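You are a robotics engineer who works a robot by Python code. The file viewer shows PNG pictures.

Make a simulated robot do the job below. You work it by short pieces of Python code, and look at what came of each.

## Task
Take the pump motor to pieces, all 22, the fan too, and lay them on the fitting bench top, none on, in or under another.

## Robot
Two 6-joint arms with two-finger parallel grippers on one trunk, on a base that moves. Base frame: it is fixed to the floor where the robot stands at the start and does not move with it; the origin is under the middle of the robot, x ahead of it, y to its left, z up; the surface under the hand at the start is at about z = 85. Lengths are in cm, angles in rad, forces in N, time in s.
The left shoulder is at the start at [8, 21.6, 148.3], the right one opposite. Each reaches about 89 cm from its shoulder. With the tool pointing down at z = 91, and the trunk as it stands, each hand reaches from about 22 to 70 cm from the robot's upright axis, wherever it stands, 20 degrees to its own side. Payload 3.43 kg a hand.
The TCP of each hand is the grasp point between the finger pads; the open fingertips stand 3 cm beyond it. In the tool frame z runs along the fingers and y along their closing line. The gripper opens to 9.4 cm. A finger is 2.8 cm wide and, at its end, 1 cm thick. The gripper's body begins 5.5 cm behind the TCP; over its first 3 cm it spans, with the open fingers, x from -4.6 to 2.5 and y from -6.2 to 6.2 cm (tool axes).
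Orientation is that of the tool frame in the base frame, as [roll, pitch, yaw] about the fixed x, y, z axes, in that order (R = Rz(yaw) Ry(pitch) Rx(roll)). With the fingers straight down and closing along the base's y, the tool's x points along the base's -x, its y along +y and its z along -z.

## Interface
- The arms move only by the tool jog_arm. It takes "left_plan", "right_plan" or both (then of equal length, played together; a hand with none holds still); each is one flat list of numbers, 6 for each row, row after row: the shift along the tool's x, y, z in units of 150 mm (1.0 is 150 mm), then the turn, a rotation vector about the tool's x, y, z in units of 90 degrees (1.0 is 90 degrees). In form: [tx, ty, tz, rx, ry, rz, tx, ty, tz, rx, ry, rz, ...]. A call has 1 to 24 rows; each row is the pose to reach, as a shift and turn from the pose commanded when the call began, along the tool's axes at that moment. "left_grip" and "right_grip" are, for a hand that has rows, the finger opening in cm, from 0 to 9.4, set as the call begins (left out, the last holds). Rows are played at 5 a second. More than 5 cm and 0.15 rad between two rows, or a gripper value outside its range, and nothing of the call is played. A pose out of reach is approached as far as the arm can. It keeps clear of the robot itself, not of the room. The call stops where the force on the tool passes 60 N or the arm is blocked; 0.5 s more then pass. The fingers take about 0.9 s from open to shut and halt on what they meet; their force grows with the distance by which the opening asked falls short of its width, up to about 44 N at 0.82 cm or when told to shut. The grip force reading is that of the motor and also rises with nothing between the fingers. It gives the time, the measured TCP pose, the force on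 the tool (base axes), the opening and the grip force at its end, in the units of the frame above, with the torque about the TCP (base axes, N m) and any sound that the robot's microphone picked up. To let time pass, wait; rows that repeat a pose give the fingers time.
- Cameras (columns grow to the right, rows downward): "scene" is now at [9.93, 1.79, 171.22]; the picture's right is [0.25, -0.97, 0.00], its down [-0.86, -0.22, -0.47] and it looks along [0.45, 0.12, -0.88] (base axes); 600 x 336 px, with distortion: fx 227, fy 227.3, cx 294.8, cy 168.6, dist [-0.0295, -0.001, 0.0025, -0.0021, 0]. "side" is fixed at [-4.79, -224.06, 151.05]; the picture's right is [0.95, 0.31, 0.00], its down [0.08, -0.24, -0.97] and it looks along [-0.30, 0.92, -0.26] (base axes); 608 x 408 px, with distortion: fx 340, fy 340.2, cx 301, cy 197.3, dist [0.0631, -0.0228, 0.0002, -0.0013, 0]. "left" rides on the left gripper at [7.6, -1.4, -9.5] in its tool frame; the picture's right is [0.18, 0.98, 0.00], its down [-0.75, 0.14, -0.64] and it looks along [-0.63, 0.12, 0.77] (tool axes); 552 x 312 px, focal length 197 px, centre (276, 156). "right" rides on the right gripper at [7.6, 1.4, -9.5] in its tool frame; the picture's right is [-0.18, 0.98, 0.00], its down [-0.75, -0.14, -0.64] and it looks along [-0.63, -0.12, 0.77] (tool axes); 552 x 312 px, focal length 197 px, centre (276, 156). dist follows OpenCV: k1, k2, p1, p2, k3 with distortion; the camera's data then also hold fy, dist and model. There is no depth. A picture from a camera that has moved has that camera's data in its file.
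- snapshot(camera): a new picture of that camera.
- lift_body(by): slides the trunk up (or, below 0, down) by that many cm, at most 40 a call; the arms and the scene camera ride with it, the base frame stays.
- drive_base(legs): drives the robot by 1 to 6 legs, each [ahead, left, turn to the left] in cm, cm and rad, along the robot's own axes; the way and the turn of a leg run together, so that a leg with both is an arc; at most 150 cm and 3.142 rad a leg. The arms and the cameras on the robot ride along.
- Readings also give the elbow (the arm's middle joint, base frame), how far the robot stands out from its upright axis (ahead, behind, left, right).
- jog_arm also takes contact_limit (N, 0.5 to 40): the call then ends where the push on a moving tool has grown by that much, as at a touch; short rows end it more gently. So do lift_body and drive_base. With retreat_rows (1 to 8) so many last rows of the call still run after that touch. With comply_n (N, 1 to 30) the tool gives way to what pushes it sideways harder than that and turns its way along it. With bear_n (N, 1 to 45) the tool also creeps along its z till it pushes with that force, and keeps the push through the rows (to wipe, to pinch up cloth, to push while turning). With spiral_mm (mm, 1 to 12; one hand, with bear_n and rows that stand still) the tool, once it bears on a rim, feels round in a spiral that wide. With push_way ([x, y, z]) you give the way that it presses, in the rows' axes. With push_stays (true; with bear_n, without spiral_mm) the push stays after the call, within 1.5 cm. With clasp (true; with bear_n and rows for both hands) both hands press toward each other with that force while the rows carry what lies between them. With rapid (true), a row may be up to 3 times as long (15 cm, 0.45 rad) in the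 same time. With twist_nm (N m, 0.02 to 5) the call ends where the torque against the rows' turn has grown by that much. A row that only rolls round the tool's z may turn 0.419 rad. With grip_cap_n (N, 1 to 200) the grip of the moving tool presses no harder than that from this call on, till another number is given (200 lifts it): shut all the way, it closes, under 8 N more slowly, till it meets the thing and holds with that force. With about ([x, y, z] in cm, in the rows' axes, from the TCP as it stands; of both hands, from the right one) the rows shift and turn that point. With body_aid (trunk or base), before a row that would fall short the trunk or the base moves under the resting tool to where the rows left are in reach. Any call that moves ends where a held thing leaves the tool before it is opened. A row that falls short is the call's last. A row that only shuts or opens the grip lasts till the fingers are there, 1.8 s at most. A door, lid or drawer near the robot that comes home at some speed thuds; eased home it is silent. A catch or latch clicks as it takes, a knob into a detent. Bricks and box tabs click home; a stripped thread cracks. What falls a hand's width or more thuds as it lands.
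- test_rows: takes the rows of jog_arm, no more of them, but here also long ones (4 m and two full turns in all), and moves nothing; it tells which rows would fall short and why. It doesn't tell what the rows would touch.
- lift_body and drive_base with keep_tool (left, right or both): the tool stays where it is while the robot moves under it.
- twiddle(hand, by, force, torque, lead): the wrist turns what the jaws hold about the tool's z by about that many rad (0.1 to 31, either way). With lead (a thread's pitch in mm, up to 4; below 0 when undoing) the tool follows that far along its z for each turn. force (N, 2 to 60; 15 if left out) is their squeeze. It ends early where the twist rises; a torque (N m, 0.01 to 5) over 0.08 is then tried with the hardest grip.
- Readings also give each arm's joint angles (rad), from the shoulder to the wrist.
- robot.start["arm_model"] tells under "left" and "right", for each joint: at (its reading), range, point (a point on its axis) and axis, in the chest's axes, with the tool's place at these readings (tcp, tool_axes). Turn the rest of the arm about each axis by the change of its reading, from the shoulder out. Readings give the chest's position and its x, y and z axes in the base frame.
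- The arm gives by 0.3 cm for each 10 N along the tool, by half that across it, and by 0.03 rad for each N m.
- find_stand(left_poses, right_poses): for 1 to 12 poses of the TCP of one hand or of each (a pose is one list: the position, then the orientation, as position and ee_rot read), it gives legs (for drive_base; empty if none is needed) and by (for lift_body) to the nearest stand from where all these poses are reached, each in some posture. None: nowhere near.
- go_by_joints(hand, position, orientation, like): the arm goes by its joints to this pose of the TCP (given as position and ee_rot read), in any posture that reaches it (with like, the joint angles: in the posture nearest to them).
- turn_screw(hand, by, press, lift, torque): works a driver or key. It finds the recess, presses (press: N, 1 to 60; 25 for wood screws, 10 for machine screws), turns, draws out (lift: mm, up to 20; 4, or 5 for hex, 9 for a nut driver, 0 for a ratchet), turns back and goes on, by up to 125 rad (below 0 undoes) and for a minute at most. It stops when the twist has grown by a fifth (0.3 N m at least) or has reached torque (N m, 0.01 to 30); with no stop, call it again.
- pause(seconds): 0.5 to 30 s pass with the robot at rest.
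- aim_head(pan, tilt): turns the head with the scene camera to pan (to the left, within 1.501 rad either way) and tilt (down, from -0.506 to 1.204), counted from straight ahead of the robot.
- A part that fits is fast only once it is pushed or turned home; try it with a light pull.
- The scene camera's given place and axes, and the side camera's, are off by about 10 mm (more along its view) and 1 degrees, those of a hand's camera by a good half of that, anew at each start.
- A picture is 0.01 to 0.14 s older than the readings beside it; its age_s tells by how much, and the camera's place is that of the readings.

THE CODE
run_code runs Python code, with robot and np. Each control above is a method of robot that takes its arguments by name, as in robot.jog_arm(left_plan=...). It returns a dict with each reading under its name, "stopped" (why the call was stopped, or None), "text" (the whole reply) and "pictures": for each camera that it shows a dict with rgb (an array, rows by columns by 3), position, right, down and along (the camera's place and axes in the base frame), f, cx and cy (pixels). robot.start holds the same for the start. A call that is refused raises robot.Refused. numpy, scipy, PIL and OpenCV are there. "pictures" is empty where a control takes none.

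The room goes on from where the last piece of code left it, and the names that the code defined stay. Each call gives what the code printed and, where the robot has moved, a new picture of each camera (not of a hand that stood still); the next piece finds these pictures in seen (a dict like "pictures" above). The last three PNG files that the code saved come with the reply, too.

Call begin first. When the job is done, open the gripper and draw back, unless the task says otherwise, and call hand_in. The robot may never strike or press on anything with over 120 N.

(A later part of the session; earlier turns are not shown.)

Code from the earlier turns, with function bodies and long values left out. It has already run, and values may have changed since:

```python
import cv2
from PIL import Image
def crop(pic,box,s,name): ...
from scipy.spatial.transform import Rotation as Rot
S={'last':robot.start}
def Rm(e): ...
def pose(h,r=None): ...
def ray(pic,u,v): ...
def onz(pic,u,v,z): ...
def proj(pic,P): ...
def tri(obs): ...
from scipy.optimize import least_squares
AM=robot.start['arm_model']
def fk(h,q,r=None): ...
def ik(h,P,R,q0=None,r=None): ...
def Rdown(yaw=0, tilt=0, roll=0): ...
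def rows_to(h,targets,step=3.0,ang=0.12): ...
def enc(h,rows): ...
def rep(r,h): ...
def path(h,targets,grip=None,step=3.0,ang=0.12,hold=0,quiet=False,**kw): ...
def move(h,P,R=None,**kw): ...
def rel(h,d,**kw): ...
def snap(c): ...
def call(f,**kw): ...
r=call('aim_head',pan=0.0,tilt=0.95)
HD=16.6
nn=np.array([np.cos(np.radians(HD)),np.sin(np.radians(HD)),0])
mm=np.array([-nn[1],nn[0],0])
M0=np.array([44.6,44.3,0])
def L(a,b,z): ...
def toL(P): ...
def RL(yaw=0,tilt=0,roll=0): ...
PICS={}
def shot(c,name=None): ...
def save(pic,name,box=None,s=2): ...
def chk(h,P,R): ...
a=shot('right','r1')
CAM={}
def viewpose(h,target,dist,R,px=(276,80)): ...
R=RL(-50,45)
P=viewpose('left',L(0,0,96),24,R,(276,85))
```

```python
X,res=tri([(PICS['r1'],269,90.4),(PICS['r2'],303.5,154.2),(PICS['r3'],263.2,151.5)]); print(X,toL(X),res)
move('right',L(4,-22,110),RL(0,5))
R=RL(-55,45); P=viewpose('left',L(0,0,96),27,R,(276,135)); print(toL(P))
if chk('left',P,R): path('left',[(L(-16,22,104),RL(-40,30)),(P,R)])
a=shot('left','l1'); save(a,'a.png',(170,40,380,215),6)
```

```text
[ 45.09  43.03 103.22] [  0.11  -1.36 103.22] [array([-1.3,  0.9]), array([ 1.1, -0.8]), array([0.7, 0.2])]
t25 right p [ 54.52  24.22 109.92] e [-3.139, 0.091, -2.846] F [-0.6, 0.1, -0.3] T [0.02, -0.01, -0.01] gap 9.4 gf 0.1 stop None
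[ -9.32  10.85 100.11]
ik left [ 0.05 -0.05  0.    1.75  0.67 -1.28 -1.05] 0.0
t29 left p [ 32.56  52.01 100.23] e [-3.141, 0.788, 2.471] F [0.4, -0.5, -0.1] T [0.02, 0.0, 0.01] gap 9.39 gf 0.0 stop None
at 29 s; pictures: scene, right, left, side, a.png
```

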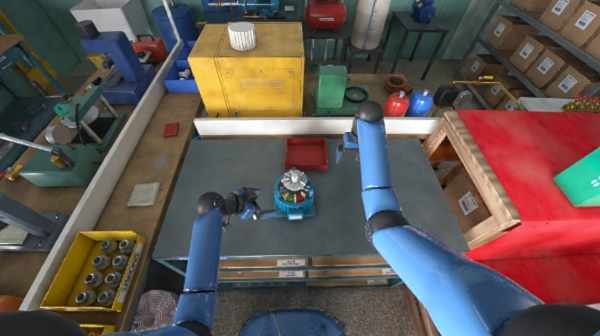

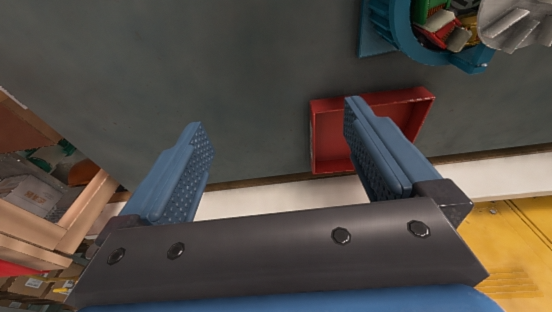

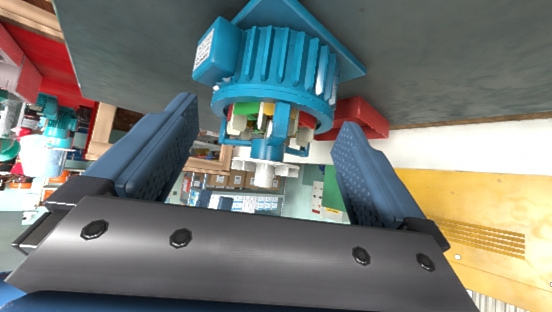

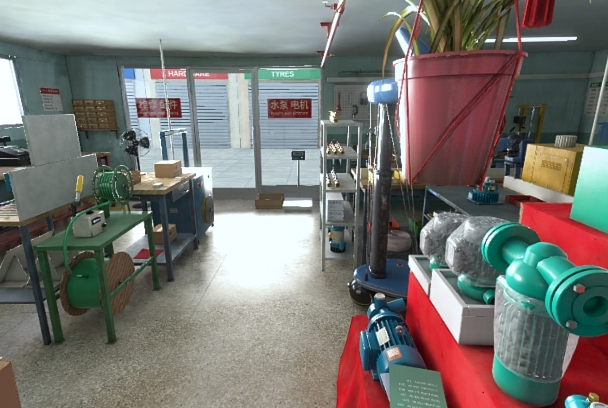

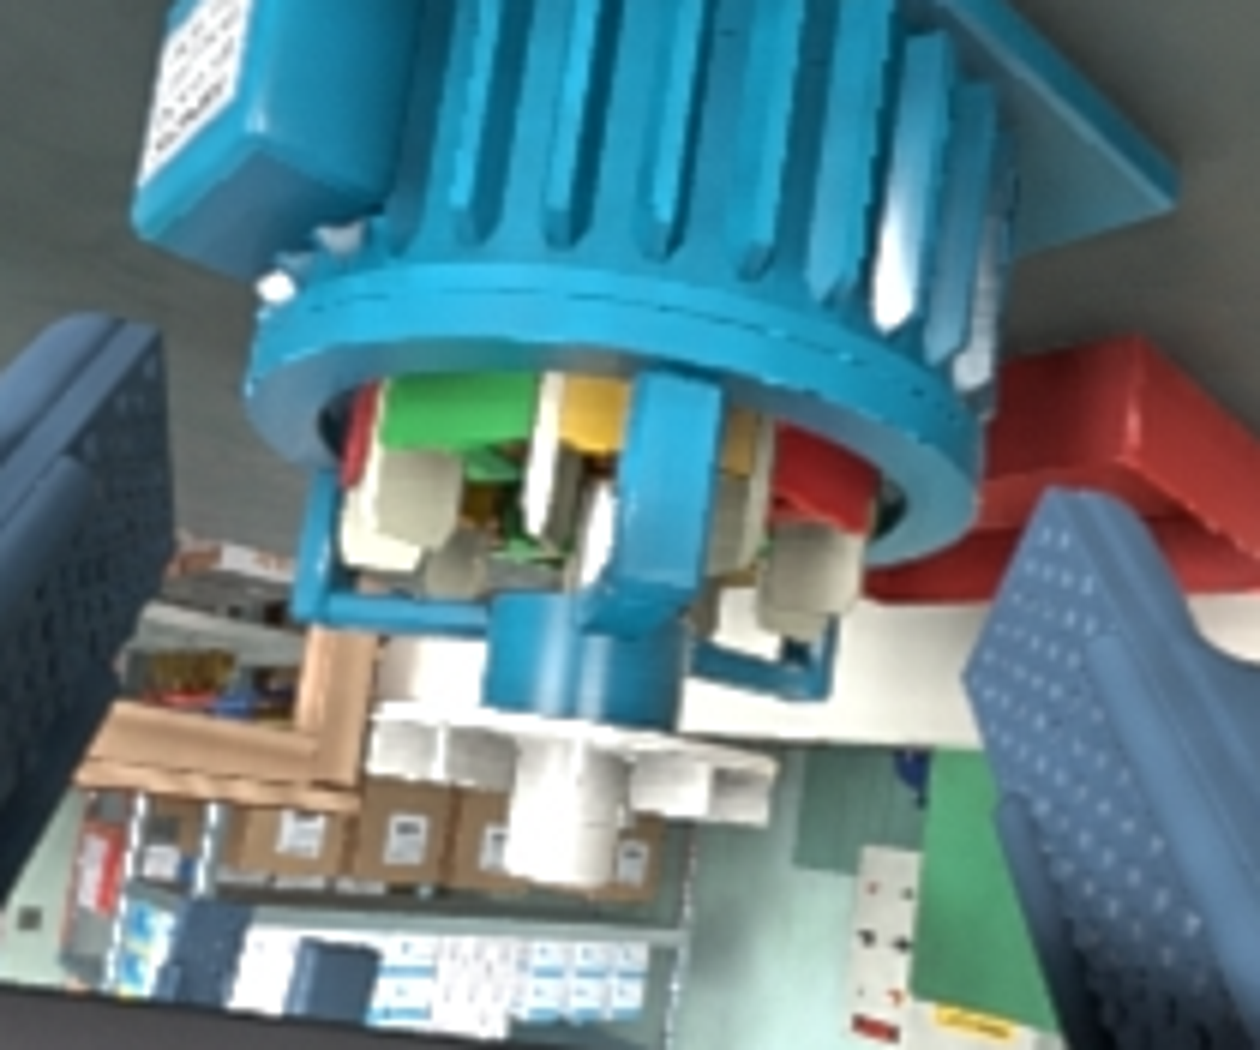

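```python
def feas(h,targets,margin=0.02):
    q=np.array(S['last'][h+'_joint angles']); rg=np.array(AM[h]['range'])
    for P,R in rows_to(h,targets,4,0.2):
        q,e=ik(h,P,R,q)
        mg=np.minimum(q-rg[:,0],rg[:,1]-q)[[0,1,3,4,5,6]].min()
        if e>0.05 or mg<margin: print('infeasible',toL(P),np.round(q,2),round(e,2)); return False
    return True
def go(h,P,R=None,**kw):
    if not feas(h,[(P,R)]): raise RuntimeError('infeasible')
    return move(h,P,R,**kw)
def gop(h,T,**kw):
    if not feas(h,T): raise RuntimeError('infeasible')
    return path(h,T,**kw)
M0=np.array([45.1,43.0,0])
CAL={'left':[PICS['l1']],'right':[PICS['r1'],PICS['r2'],PICS['r3']]}
gop('left',[(L(-12,16,108),RL(-50,35))]); CAL['left'].append(shot('left'))
views=[((-6,9,110),(-55,20,0)),((0,8,110.5),(-85,10,0)),((2,3,110.5),(-60,0,0)),((1,0,110.5),(-25,0,0)),((0,0,110.5),(10,0,0)),((1,-2,110.5),(45,0,0)),((2,-2,111),(80,0,0)),((-3,-3,111),(30,15,15)),((-6,0,111),(0,25,0)),((-4,4,111),(-20,15,-15)),((4,4,111),(-120,0,0))]
for Pl,e in views:
    if feas('left',[(L(*Pl),RL(*e))]):
        move('left',L(*Pl),RL(*e),quiet=True,hold=1); CAL['left'].append(shot('left'))
go('left',L(4,24,110.5),RL(0,10))
def sheet(pics,name,cols=3,s=1):
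    ims=[p_['rgb'] if isinstance(p_,dict) else p_ for p_ in pics]
    while len(ims)%cols: ims.append(np.zeros_like(ims[0]))
    im=Image.fromarray(np.vstack([np.hstack(ims[i:i+cols]) for i in range(0,len(ims),cols)]))
    im.resize((int(im.width*s),int(im.height*s)),Image.BICUBIC).save(name)
sheet(CAL['left'],'a.png')
```

```text
t30 left p [ 28.87  54.92 107.89] e [3.136, 0.609, 2.56] F [-0.6, 0.0, -1.1] T [0.0, -0.01, -0.01] gap 9.39 gf 0.0 stop None
t54 left p [ 41.84  67.11 110.43] e [-3.137, 0.174, -2.847] F [0.1, -0.1, -0.3] T [-0.01, -0.01, -0.01] gap 9.39 gf 0.1 stop None
at 54 s; pictures: scene, left, side, a.png
```

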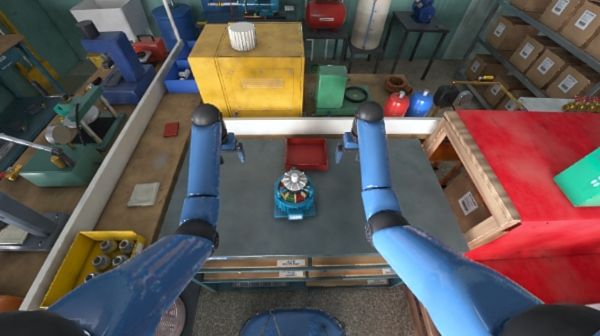

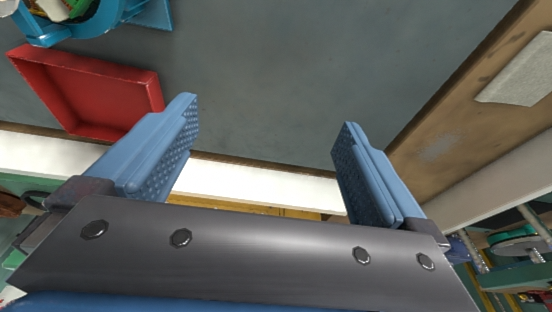

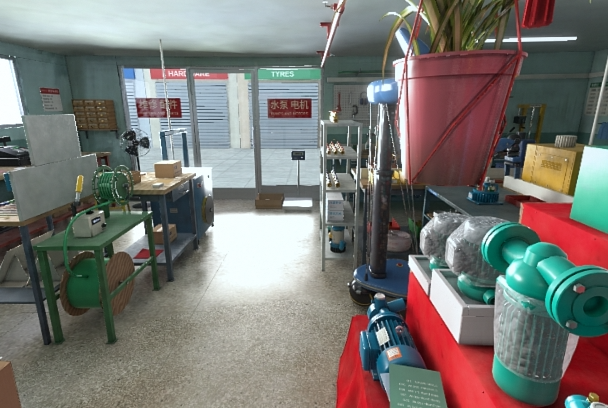

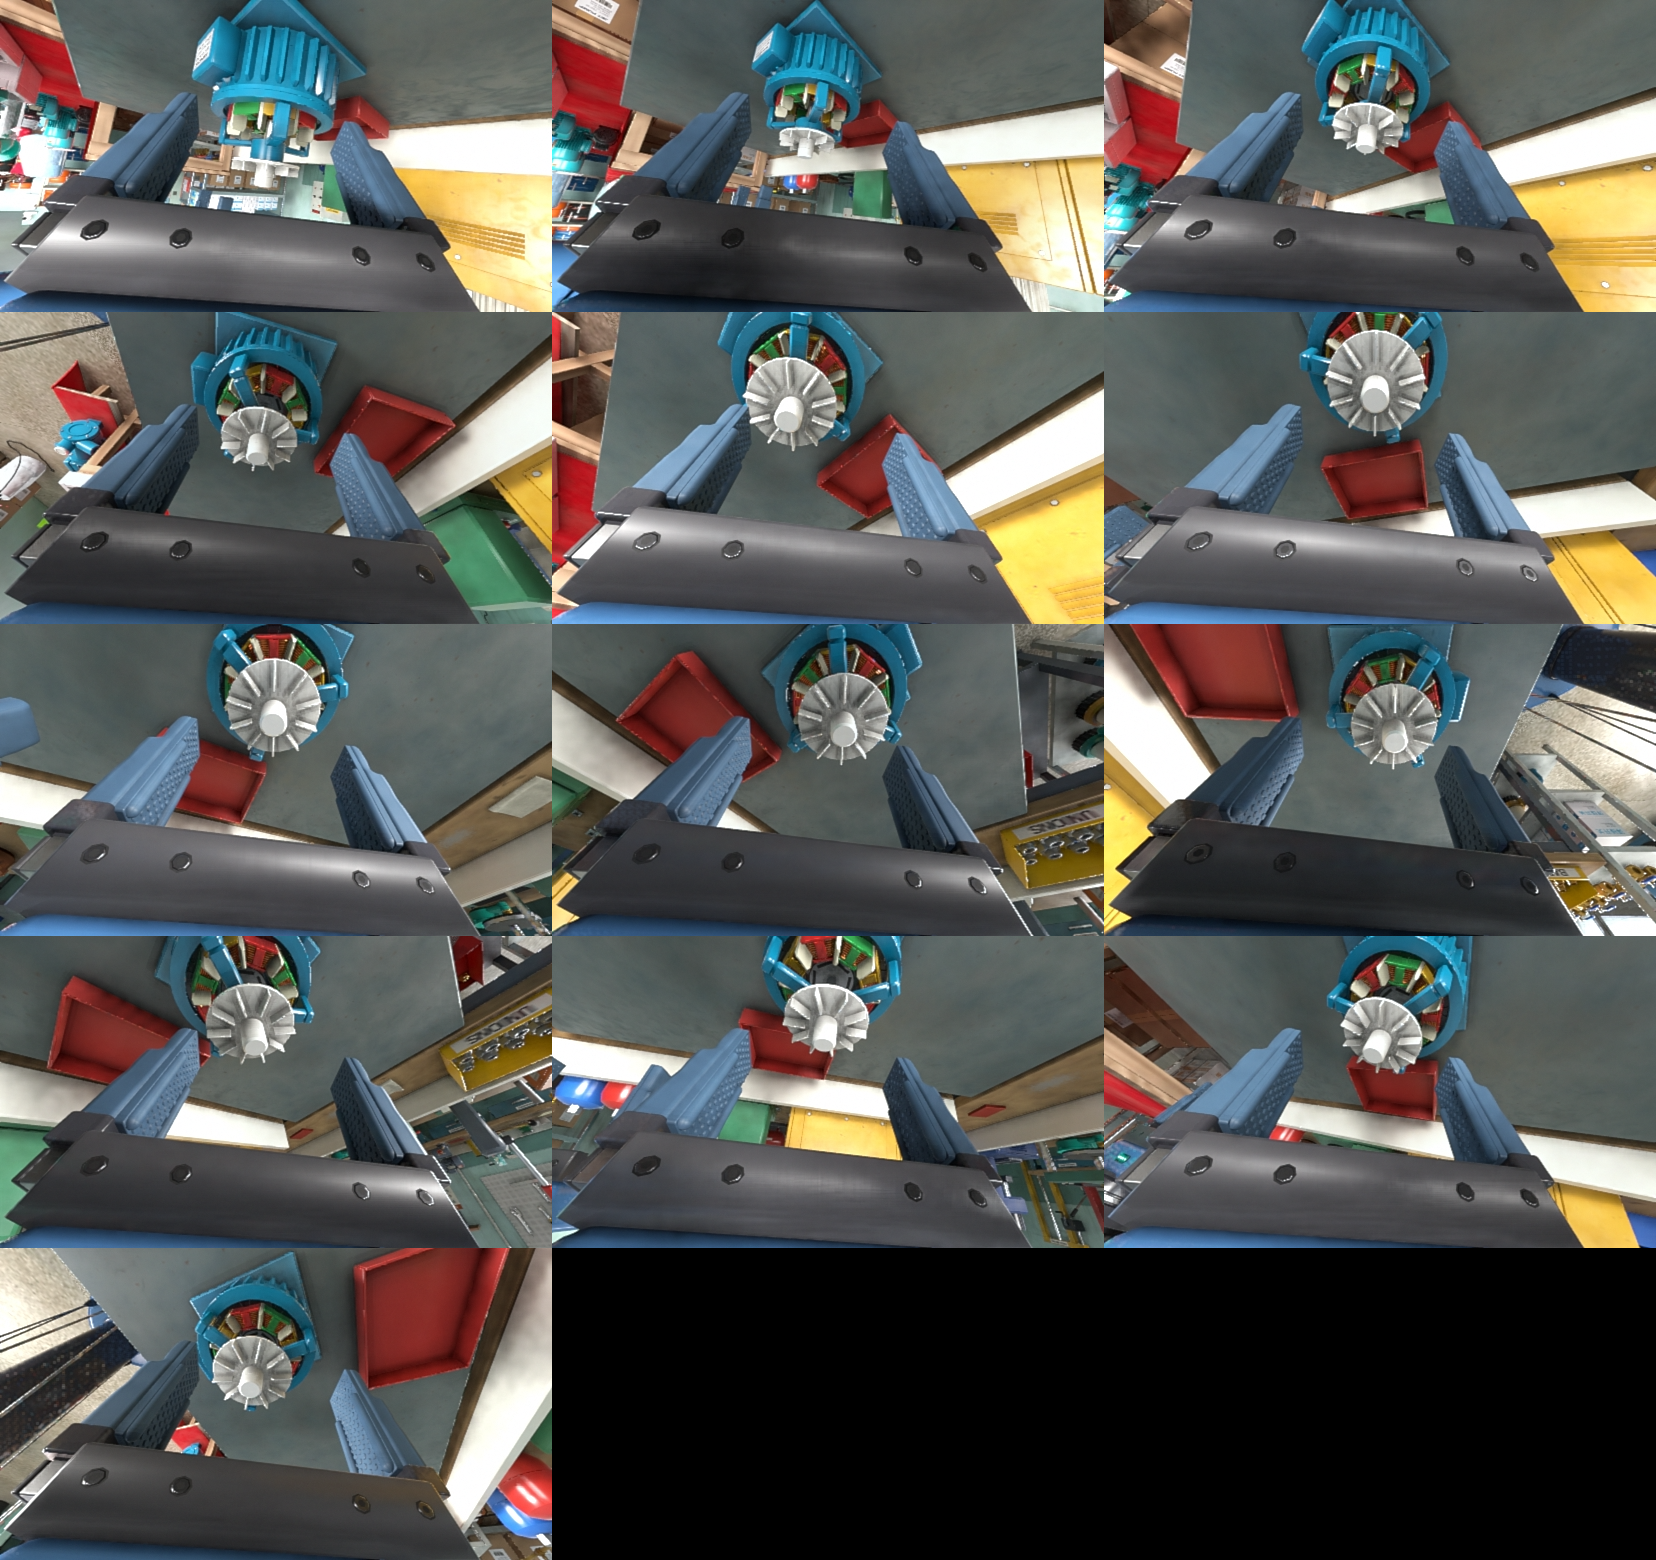

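```python
go('right',L(-9,-14,109),RL(50,35),quiet=True,hold=1); CAL['right'].append(shot('right'))
for Pl,e in views:
    Pl=(Pl[0],-Pl[1],Pl[2]); e=(-e[0],e[1],-e[2])
    if feas('right',[(L(*Pl),RL(*e))]):
        move('right',L(*Pl),RL(*e),quiet=True,hold=1); CAL['right'].append(shot('right'))
go('right',L(4,-24,110.5),RL(0,10))
sheet(CAL['right'],'a.png')
for h in CAL:
    print(h,np.array([pic['tcp'][1].T@(pic['position']-pic['tcp'][0]) for pic in CAL[h]]).mean(0),np.array([pic['tcp'][1].T@(pic['position']-pic['tcp'][0]) for pic in CAL[h]]).std(0))
```

```text
t80 right p [ 55.68  20.97 110.69] e [3.137, 0.181, -2.863] F [0.4, -0.7, -0.7] T [-0.01, -0.02, 0.02] gap 9.4 gf 0.0 stop None
left [ 7.59 -1.4  -9.5 ] [0.1  0.09 0.05]
right [ 7.56  1.46 -9.48] [0.06 0.08 0.09]
at 80 s; pictures: scene, right, side, a.png
```

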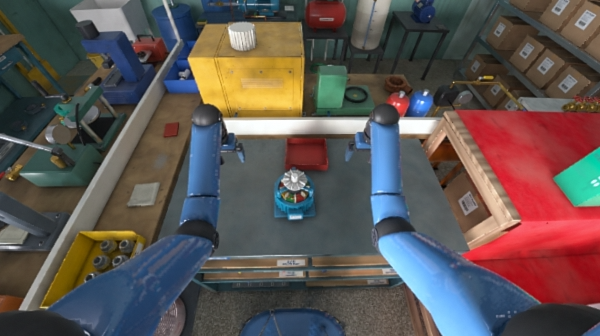

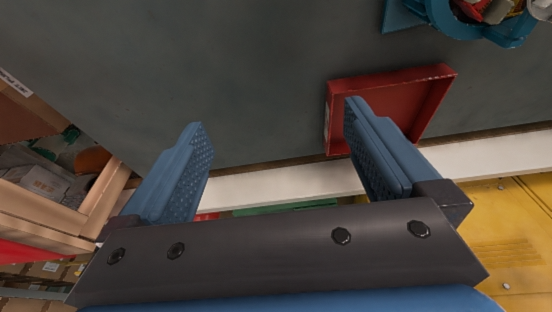

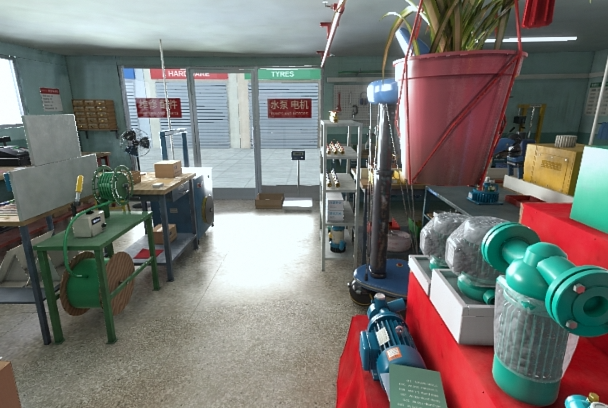

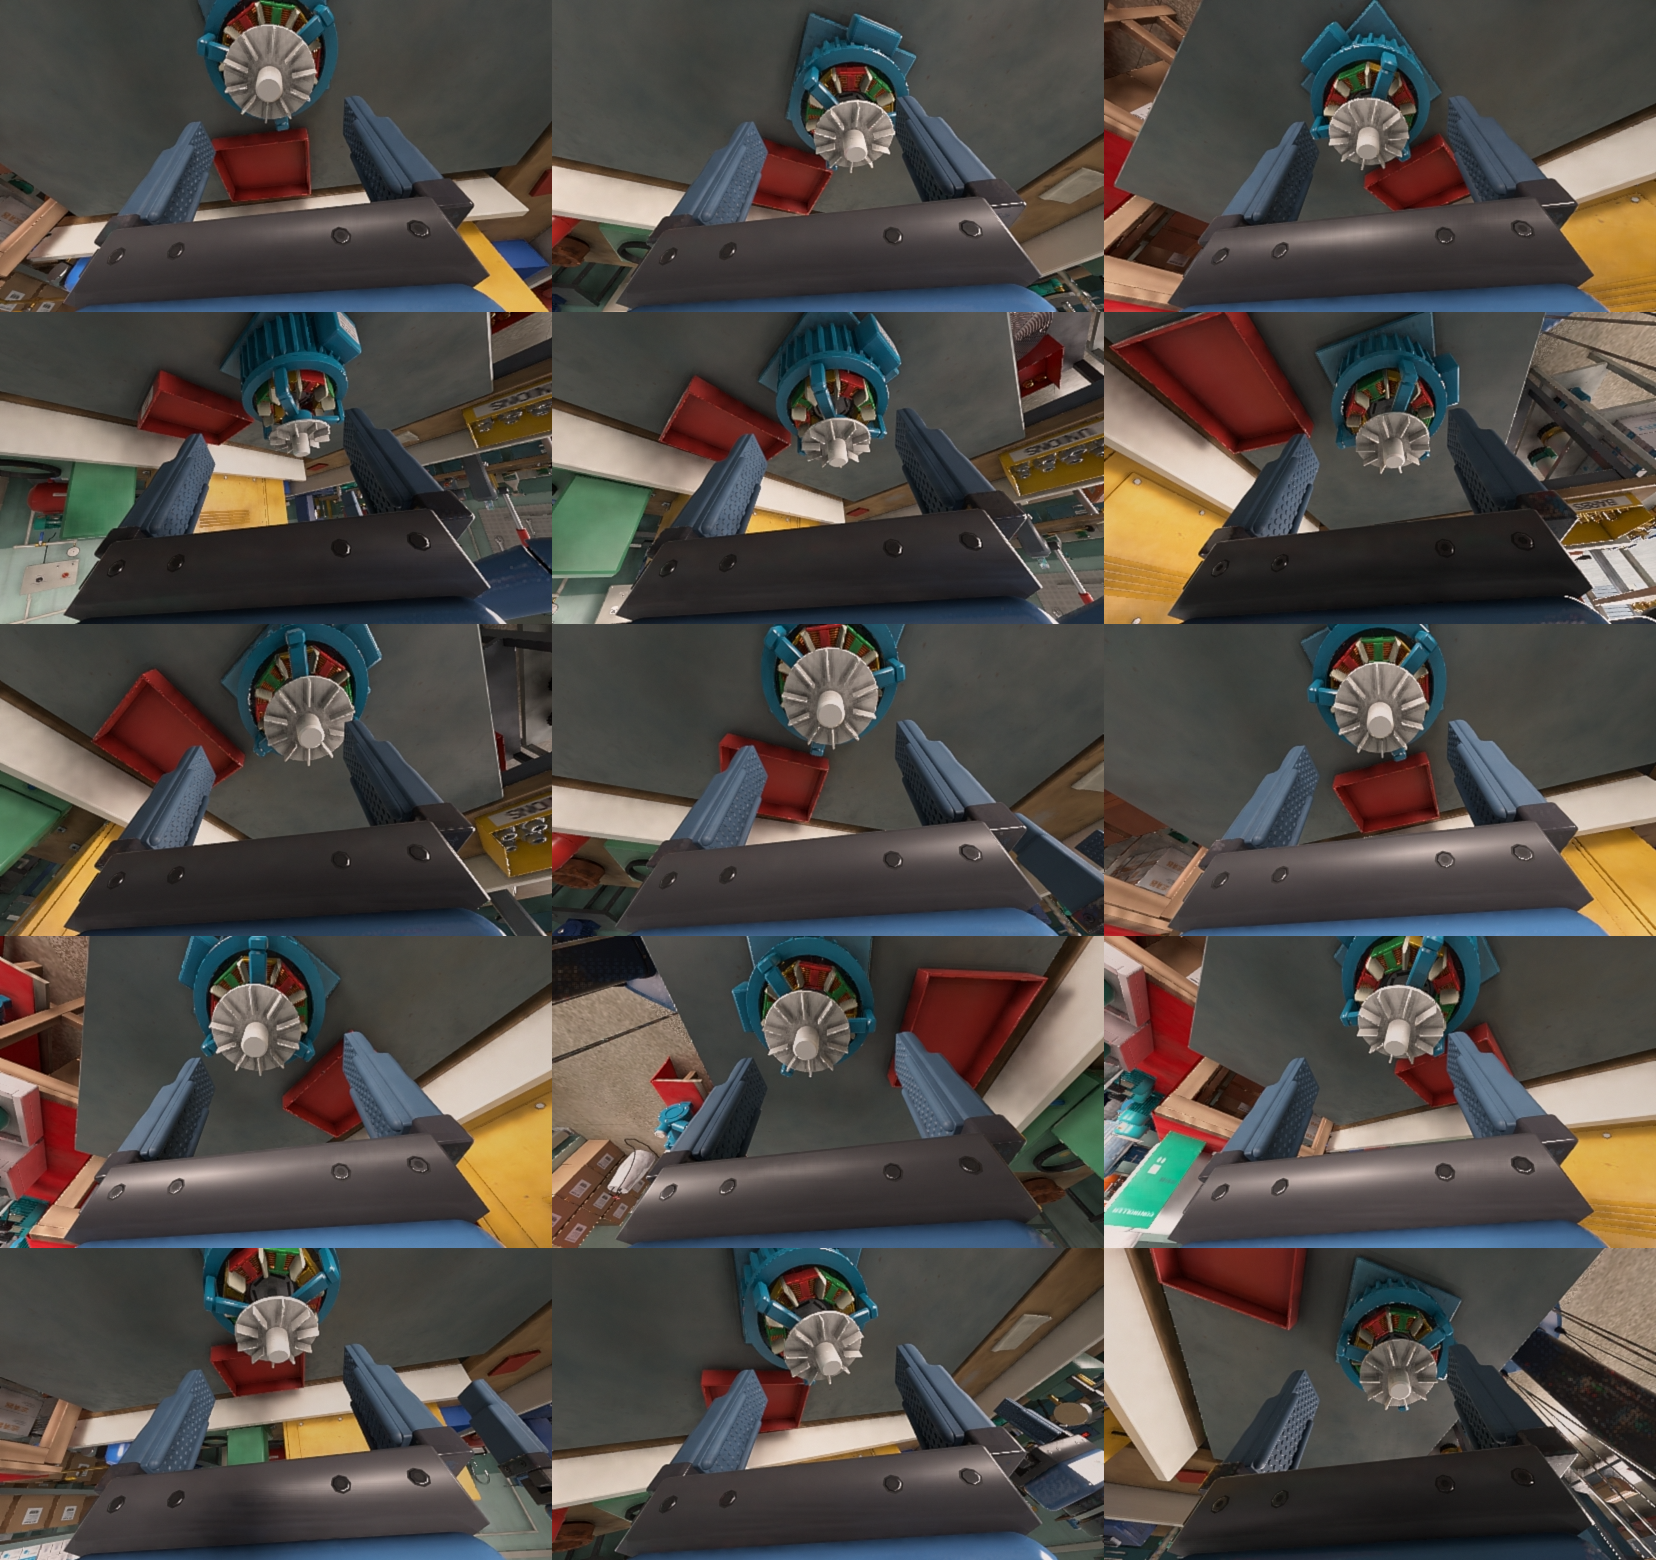

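```python
GM={}
GM['left']=np.full((312,552),255,np.uint8); GM['right']=GM['left'].copy()
cv2.fillPoly(GM['left'],[np.array([(0,250),(45,190),(75,168),(140,108),(182,86),(204,88),(206,135),(175,198),(340,214),(326,152),(343,114),(366,118),(412,190),(445,220),(490,312),(0,312)])],0)
cv2.fillPoly(GM['right'],[np.array([(55,312),(105,218),(158,148),(190,115),(208,118),(222,155),(202,215),(360,195),(338,135),(340,92),(366,90),(400,118),(480,198),(520,312)])],0)
sift=cv2.SIFT_create(contrastThreshold=0.015)
def feats(pic,h):
    g=cv2.cvtColor(pic['rgb'],cv2.COLOR_RGB2GRAY); g=cv2.resize(g,None,fx=2,fy=2,interpolation=cv2.INTER_CUBIC)
    k,d=sift.detectAndCompute(g,cv2.resize(GM[h],None,fx=2,fy=2,interpolation=cv2.INTER_NEAREST))
    return (np.array([x.pt for x in k])+0.25)/2,d
def camRt(pic): return np.stack([pic['right'],pic['down'],pic['along']],1).astype(float),np.array(pic['position'],float)
def orth(R): u,_,v=np.linalg.svd(R); return u@v
ALL=[(h,pic) for h in CAL for pic in CAL[h]]
FE=[feats(pic,h) for h,pic in ALL]
bf=cv2.BFMatcher()
MT=[]
for i in range(len(ALL)):
    for j in range(i+1,len(ALL)):
        ms=bf.knnMatch(FE[i][1],FE[j][1],k=2)
        for m,n in ms:
            if m.distance<0.78*n.distance:
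                a=FE[i][0][m.queryIdx];b=FE[j][0][m.trainIdx]
                MT.append((i,j,*a,*b))
MT=np.unique(np.array(MT),axis=0); print(len(MT))
Rs=np.array([orth(camRt(p_)[0]) for h,p_ in ALL]); Ts=np.array([camRt(p_)[1] for h,p_ in ALL]); Hs=np.array([h=='right' for h,_ in ALL]).astype(int)
def epi(x,MT,full=False):
    dR=[Rot.from_rotvec(x[6*k:6*k+3]).as_matrix() for k in range(2)]; dt=[x[6*k+3:6*k+6] for k in range(2)]
    R2=np.array([Rs[i]@dR[Hs[i]] for i in range(len(Rs))]); T2=np.array([Ts[i]+Rs[i]@dt[Hs[i]] for i in range(len(Rs))])
    I=MT[:,0].astype(int);J=MT[:,1].astype(int)
    def dirs(uv,I):
        d=np.c_[(uv-[276,156])/197.3,np.ones(len(uv))]; d=np.einsum('nij,nj->ni',R2[I],d); return d/np.linalg.norm(d,axis=1)[:,None]
    a=dirs(MT[:,2:4],I);b=dirs(MT[:,4:6],J);t=T2[J]-T2[I];tl=np.linalg.norm(t,axis=1);tn=t/tl[:,None]
    na=np.cross(tn,a);nb=np.cross(tn,b)
    e=np.einsum('ni,ni->n',na,b)/np.sqrt((na**2).sum(1)+(nb**2).sum(1))*197.3
    if full:
        c=np.cross(a,b); da=np.einsum('ni,ni->n',np.cross(t,b),c)/(c**2).sum(1); db=np.einsum('ni,ni->n',np.cross(t,a),c)/(c**2).sum(1)
        return e,da,db,T2[I]+a*da[:,None],tl
    return e
x=np.zeros(12)
for thr in (6,3,1.5,1.0):
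    e,da,db,X,tl=epi(x,MT,True); ok=(abs(e)<thr)&(da>10)&(db>10)&(X[:,2]<104.5)&(X[:,2]>-5)&(tl>3)
    s=least_squares(lambda x:np.r_[epi(x,MT[ok]),x*np.tile([30,30,30,.5,.5,.5],2)],x,loss='soft_l1',f_scale=0.4); x=s.x
    print(thr,ok.sum(),np.median(abs(epi(x,MT[ok]))),np.round(x*np.tile([57.3]*3+[1]*3,2),2))
print(np.sqrt(np.diag(np.linalg.inv(s.jac.T@s.jac)))*0.5*np.tile([57.3]*3+[1]*3,2))
XC=x.copy()
```

```text
25353
6 4692 0.7170702225164413 [ 0.31 -0.35 -0.43  0.47  0.14  0.81 -0.05  0.55 -0.32  0.    0.02  0.46]
3 3809 0.4945581004421368 [ 0.37 -0.36 -0.42  0.51  0.17  0.86  0.    0.54 -0.28  0.04  0.03  0.45]
1.5 3102 0.3553194514335687 [ 0.36 -0.33 -0.39  0.51  0.15  0.83  0.01  0.58 -0.26  0.03  0.03  0.4 ]
1.0 2688 0.293694566188827 [ 0.36 -0.35 -0.39  0.53  0.15  0.82  0.03  0.56 -0.25  0.05  0.03  0.39]
[0.05 0.04 0.03 0.02 0.03 0.04 0.04 0.03 0.03 0.02 0.03 0.04]
at 80 s; pictures: none, as the robot has not moved
```

```python
def corr(pic,h,x=None):
    x=XC if x is None else x
    k=int(h=='right'); R,t=camRt(pic); R=orth(R); R2=R@Rot.from_rotvec(x[6*k:6*k+3]).as_matrix()
    q=dict(pic); q.update(position=t+R@x[6*k+3:6*k+6],right=R2[:,0],down=R2[:,1],along=R2[:,2]); q['raw']=pic; return q
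NOM={}
for h in CAL:
    Rr=Rot.from_matrix([pic['tcp'][1].T@orth(camRt(pic)[0]) for pic in CAL[h]]); Rn=Rr.mean().as_matrix()
    print(h,np.degrees((Rr.mean().inv()*Rr).as_rotvec().std(0)))
    NOM[h]=dict(position=np.array([7.58,-1.42 if h=='left' else 1.42,-9.49]),right=Rn[:,0],down=Rn[:,1],along=Rn[:,2],f=197.3,cx=276.,cy=156.)
avgL=np.median([p_['rgb'] for p_ in CAL['left']],0).astype(np.uint8); avgR=np.median([p_['rgb'] for p_ in CAL['right']],0).astype(np.uint8)
for nm,x_ in (('raw',np.zeros(12)),('cal',XC)):
    cl,cr=corr(NOM['left'],'left',x_),corr(NOM['right'],'right',x_)
    print(nm,cl['position'],cr['position'])
    for a,b in zip([(95,230),(181,238),(361.5,256),(426,261.5)],[(117,256),(176,250.5),(342,236),(419,229)]):
        print(tri([(cl,*a),(cr,*b)]))
def draw(pic,lines,s=4,box=None,name=None,col=(255,0,255),img=None):
    img=pic['rgb'] if img is None else img
    box=box or (0,0,img.shape[1],img.shape[0])
    im=np.array(Image.fromarray(img).crop(box).resize(((box[2]-box[0])*s,(box[3]-box[1])*s),Image.BICUBIC))
    for ln in lines:
        uv=(proj(pic,ln)-box[:2])*s-0.5
        if len(uv)==1: cv2.drawMarker(im,tuple(np.round(uv[0]).astype(int).tolist()),col,cv2.MARKER_CROSS,12,1)
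        else: cv2.polylines(im,[np.round(uv*16).astype(np.int32)],False,col,1,cv2.LINE_AA,4)
    if name: Image.fromarray(im).save(name)
    return im
ln=[[[1.4,y,-4],[1.4,y,3],[-1.4,y,3],[-1.4,y,-4]] for y in(-4.7,4.7)]+[[[0,0,0]],[[0,4.7,0]],[[0,-4.7,0]]]
sheet([draw(cl,ln,4,(80,70,460,270),img=avgL),draw(cr,ln,4,(80,70,460,270),img=avgR)],'a.png',1)
```

```text
left [0.09 0.07 0.06]
right [0.08 0.03 0.07]
raw [ 7.58 -1.42 -9.49] [ 7.58  1.42 -9.49]
(array([ 1.33, -5.65, -6.37]), [array([ 1.2, -2.4]), array([-0.6,  2.1])])
(array([ 1.54, -3.16, -6.49]), [array([ 0.8, -2.6]), array([-0.4,  2.3])])
(array([ 2.06,  2.26, -6.78]), [array([-0.1, -3.1]), array([0.5, 3.3])])
(array([ 2.38,  4.1 , -6.94]), [array([-0.4, -2.9]), array([0.9, 3.3])])
cal [ 7.04 -0.78 -8.96] [ 7.3   1.42 -9.21]
(array([ 2.64, -3.77, -6.83]), [array([-0.2,  0.3]), array([ 0.1, -0.3])])
(array([ 2.62, -2.07, -6.82]), [array([-0.1,  0.4]), array([ 0.1, -0.4])])
(array([ 2.49,  2.22, -6.76]), [array([0. , 0.6]), array([-0.1, -0.5])])
(array([ 2.51,  3.98, -6.76]), [array([0.2, 1. ]), array([-0.3, -1. ])])
at 80 s; pictures: a.png
```

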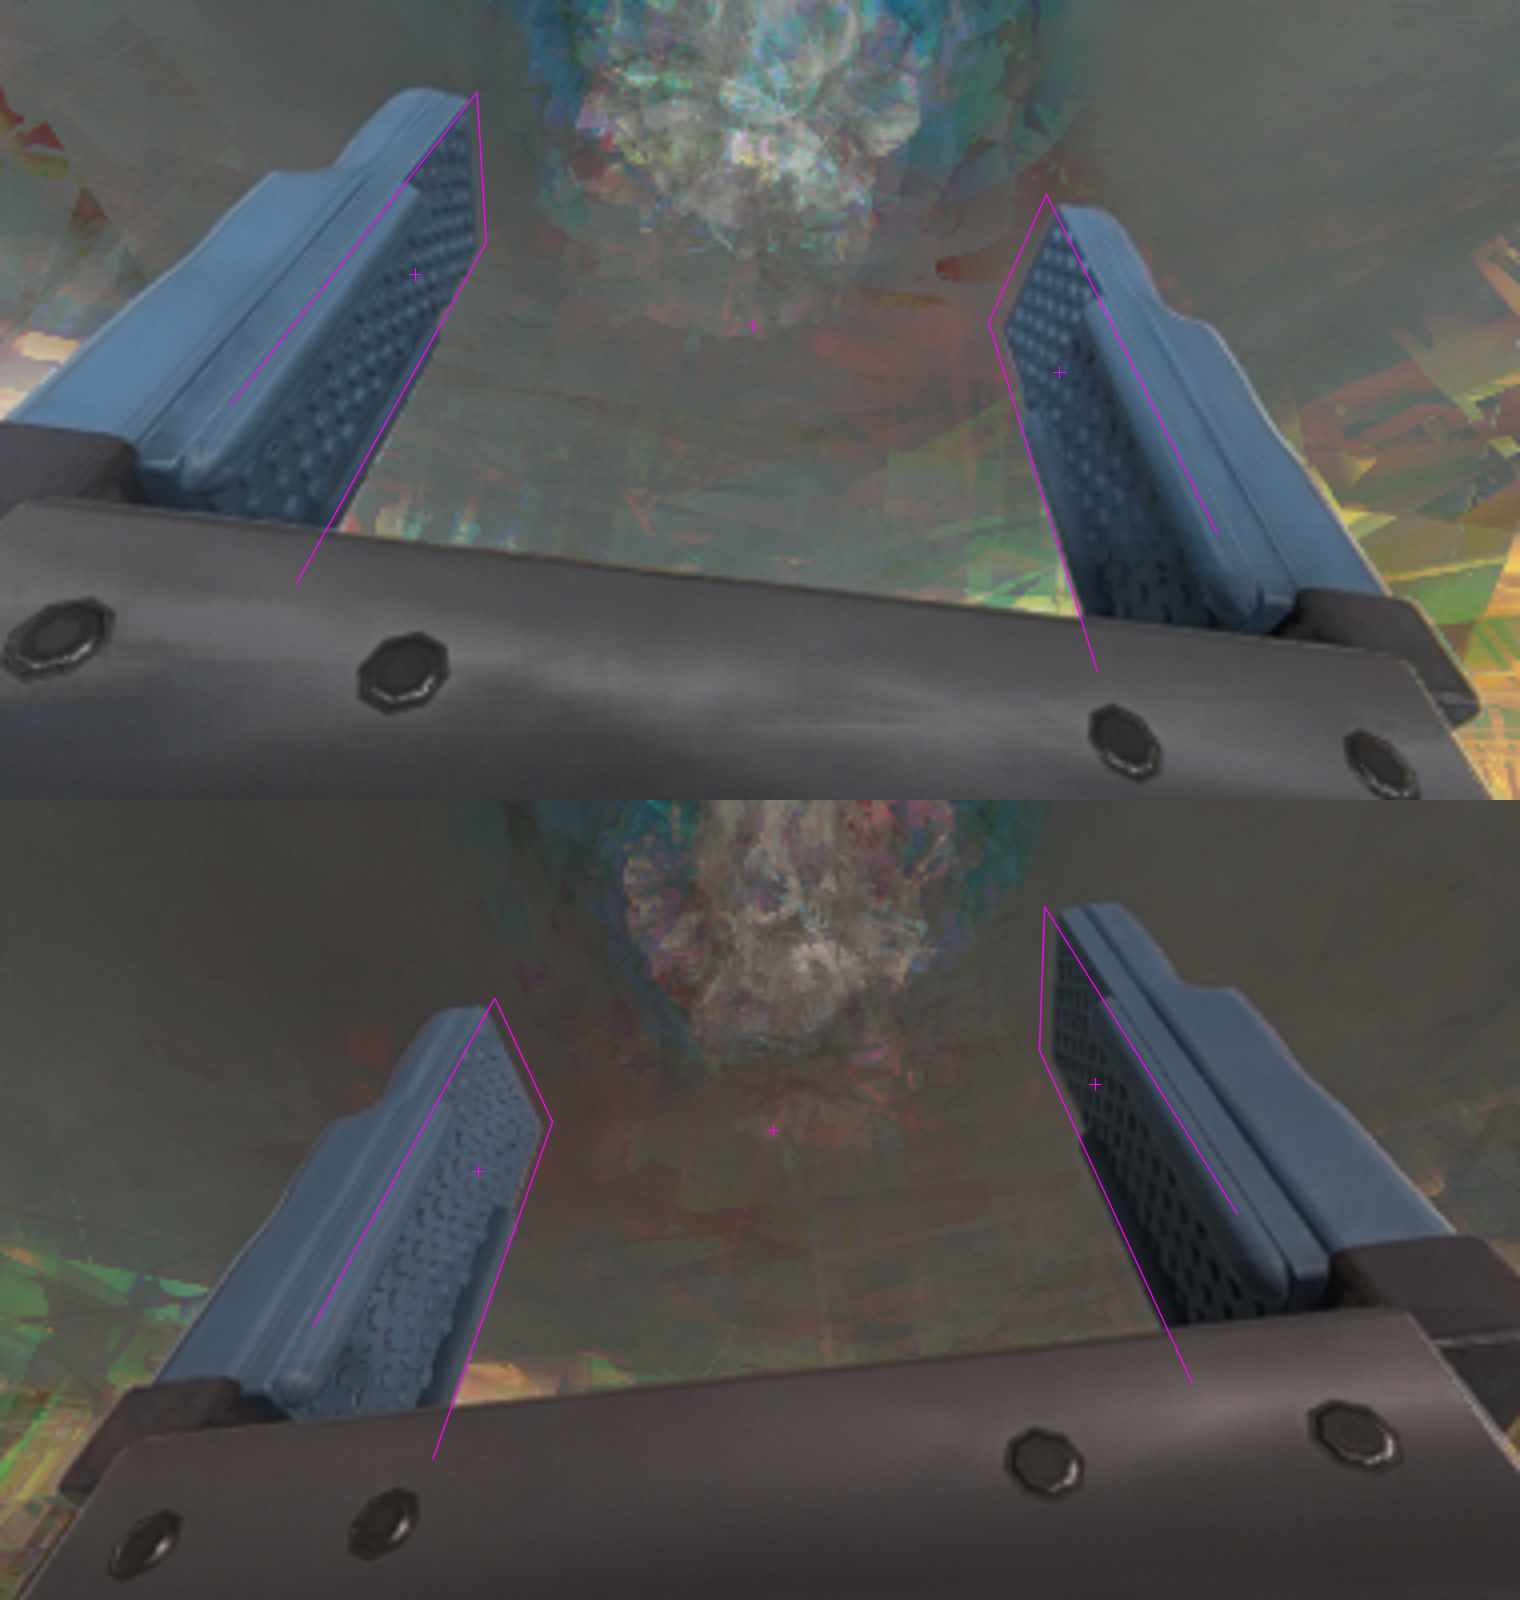

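```python
for h in CAL: CAL[h]=[corr(p_,h) for p_ in CAL[h]]
def shot(c,name=None):
    r=robot.snapshot(camera=c); pic=r['pictures'][c]
    if c in('left','right'):
        pic['tcp']=pose(c); pic=corr(pic,c)
    if name: PICS[name]=pic
    return pic
def warp(pic,O,ex,ey,xr,yr,ppc=50,grid=1,lab=True,gain=1.0):
    xs=np.arange(xr[0],xr[1],1/ppc)+.5/ppc; ys=np.arange(yr[1],yr[0],-1/ppc)-.5/ppc
    X,Y=np.meshgrid(xs,ys); P=np.array(O)+X[...,None]*ex+Y[...,None]*ey
    uv=proj(pic,P.reshape(-1,3)).reshape(*X.shape,2).astype(np.float32)-0.5
    im=cv2.remap(pic['rgb'],uv[...,0],uv[...,1],cv2.INTER_CUBIC)
    if gain!=1: im=(255*(im/255.)**(1/gain)).astype(np.uint8)
    if grid:
        for gx in np.arange(np.ceil(xr[0]/grid)*grid,xr[1],grid):
            u=int((gx-xr[0])*ppc)
            if lab: cv2.putText(im,f'{gx:g}',(u-6,12),0,0.4,(255,255,0),1)
            for gy in np.arange(np.ceil(yr[0]/grid)*grid,yr[1],grid):
                v=int((yr[1]-gy)*ppc); cv2.drawMarker(im,(u,v),(255,0,255),cv2.MARKER_CROSS,9 if (gx==0 or gy==0) else 4,1)
        if lab:
            for gy in np.arange(np.ceil(yr[0]/grid)*grid,yr[1],grid): cv2.putText(im,f'{gy:g}',(2,int((yr[1]-gy)*ppc)+4),0,0.4,(255,255,0),1)
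    return im
def top(pic,z,half=8,c=(0,0),**kw):
    # picture right = -b (robot's right), up = +a
    return warp(pic,L(0,0,z),-mm,nn,(-c[1]-half,-c[1]+half),(c[0]-half,c[0]+half),**kw)
def sidev(pic,c=(0,0),xr=(-9,9),zr=(84,106),**kw):
    O=L(c[0],c[1],0); d=O-pic['position']; d[2]=0; d/=np.linalg.norm(d); ex=np.array([d[1],-d[0],0])
    return warp(pic,O,ex,np.array([0,0,1.]),xr,zr,**kw)
X,res=tri([(CAL['right'][0],269,90.4),(CAL['right'][1],303.5,154.2),(CAL['right'][2],263.2,151.5)]); print(X,toL(X),res)
sheet([top(CAL[h][i],X[2],4,ppc=50) for h,i in [('left',4),('left',6),('left',8),('left',12),('right',0),('right',6),('right',10),('right',14)]],'a.png',4)
Image.fromarray(sidev(CAL['left'][0],toL(X)[:2],ppc=50)).save('b.png')
```

```text
[ 45.17  43.25 103.19] [  0.14   0.22 103.19] [array([-1.2,  0.1]), array([0.4, 0.4]), array([ 0.4, -0.5])]
at 80 s; pictures: a.png, b.png
```

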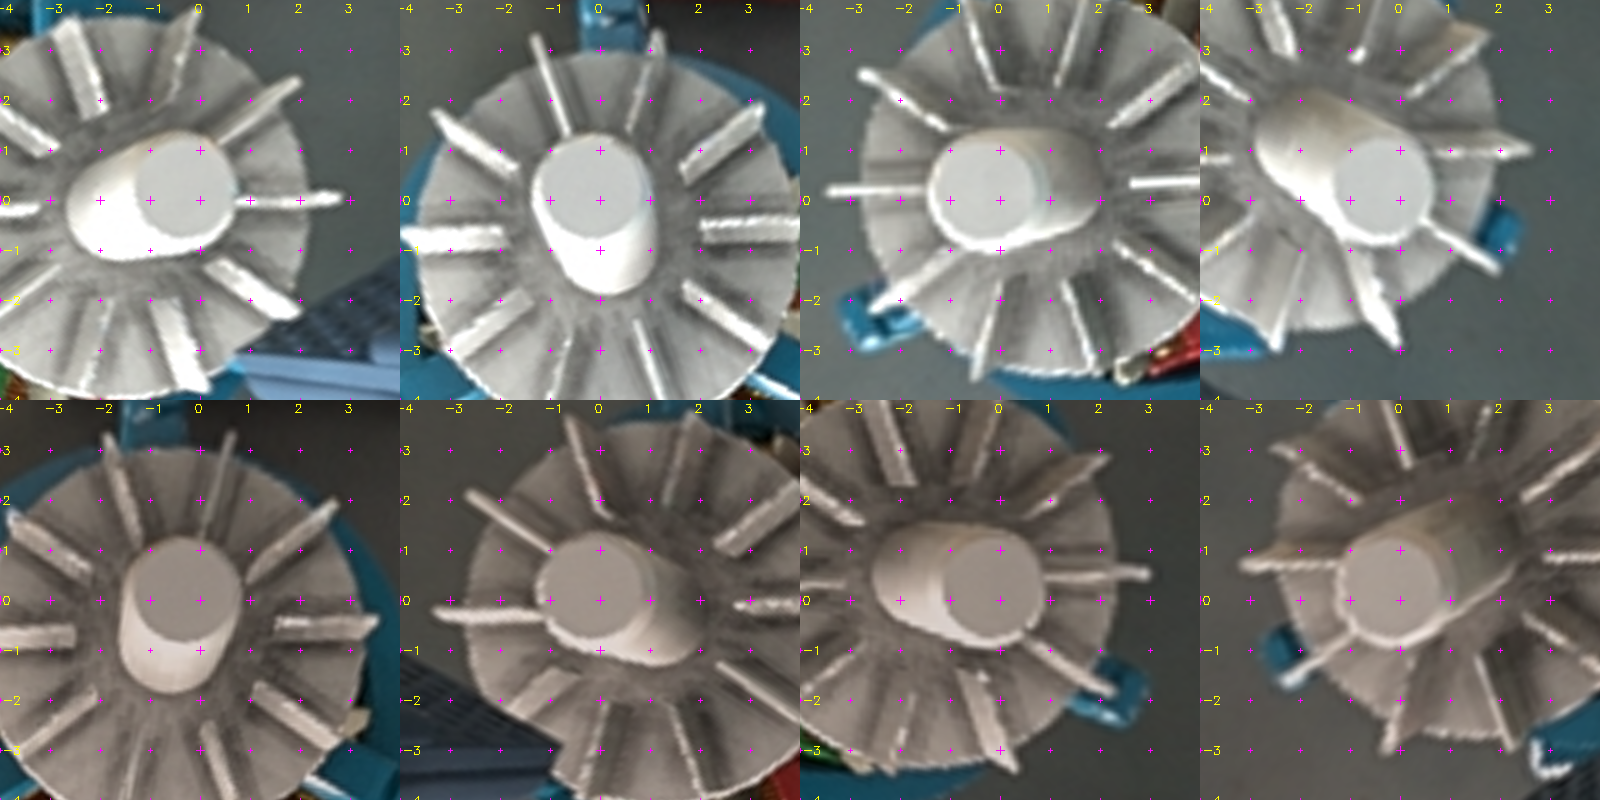

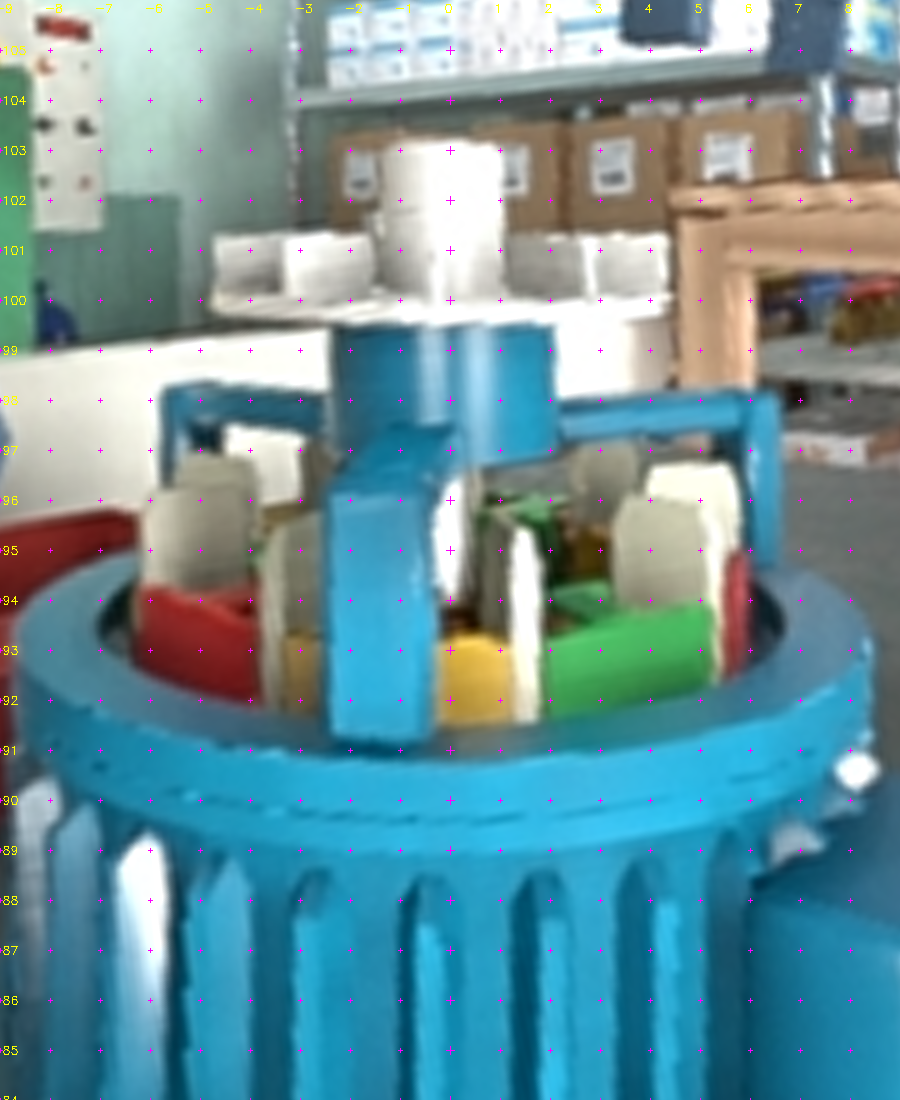

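```python
M0=L(0.27,0.2,0); print(M0)
e,da,db,X,tl=epi(XC,MT,True); ok=(abs(e)<2.5)&(da>10)&(db>10)&(X[:,2]<104.5)&(X[:,2]>-5)&(tl>3)
print('cam',np.median(abs(e[ok])))
Rs0,Ts0=Rs,Ts
Rs=np.array([p_['tcp'][1]@camRt(NOM[h])[0] for h,p_ in ALL]); Ts=np.array([p_['tcp'][0]+p_['tcp'][1]@NOM[h]['position'] for h,p_ in ALL])
print('tcp',np.median(abs(epi(XC,MT[ok]))))
Rs,Ts=Rs0,Ts0
sc=shot('scene')
im=warp(sc,L(0,0,85),-mm,nn,(-70,85),(-35,45),ppc=10,grid=10); Image.fromarray(im).save('a.png')
sheet([top(CAL['left'][6],85,30,ppc=14,grid=5,c=(10,0)),top(CAL['right'][2],85,30,ppc=14,grid=5,c=(0,0))],'b.png',2)
```

```text
[45.3  43.27  0.  ]
cam 0.4504042511477244
tcp 0.4380932827705216
at 80 s; pictures: a.png, b.png
```

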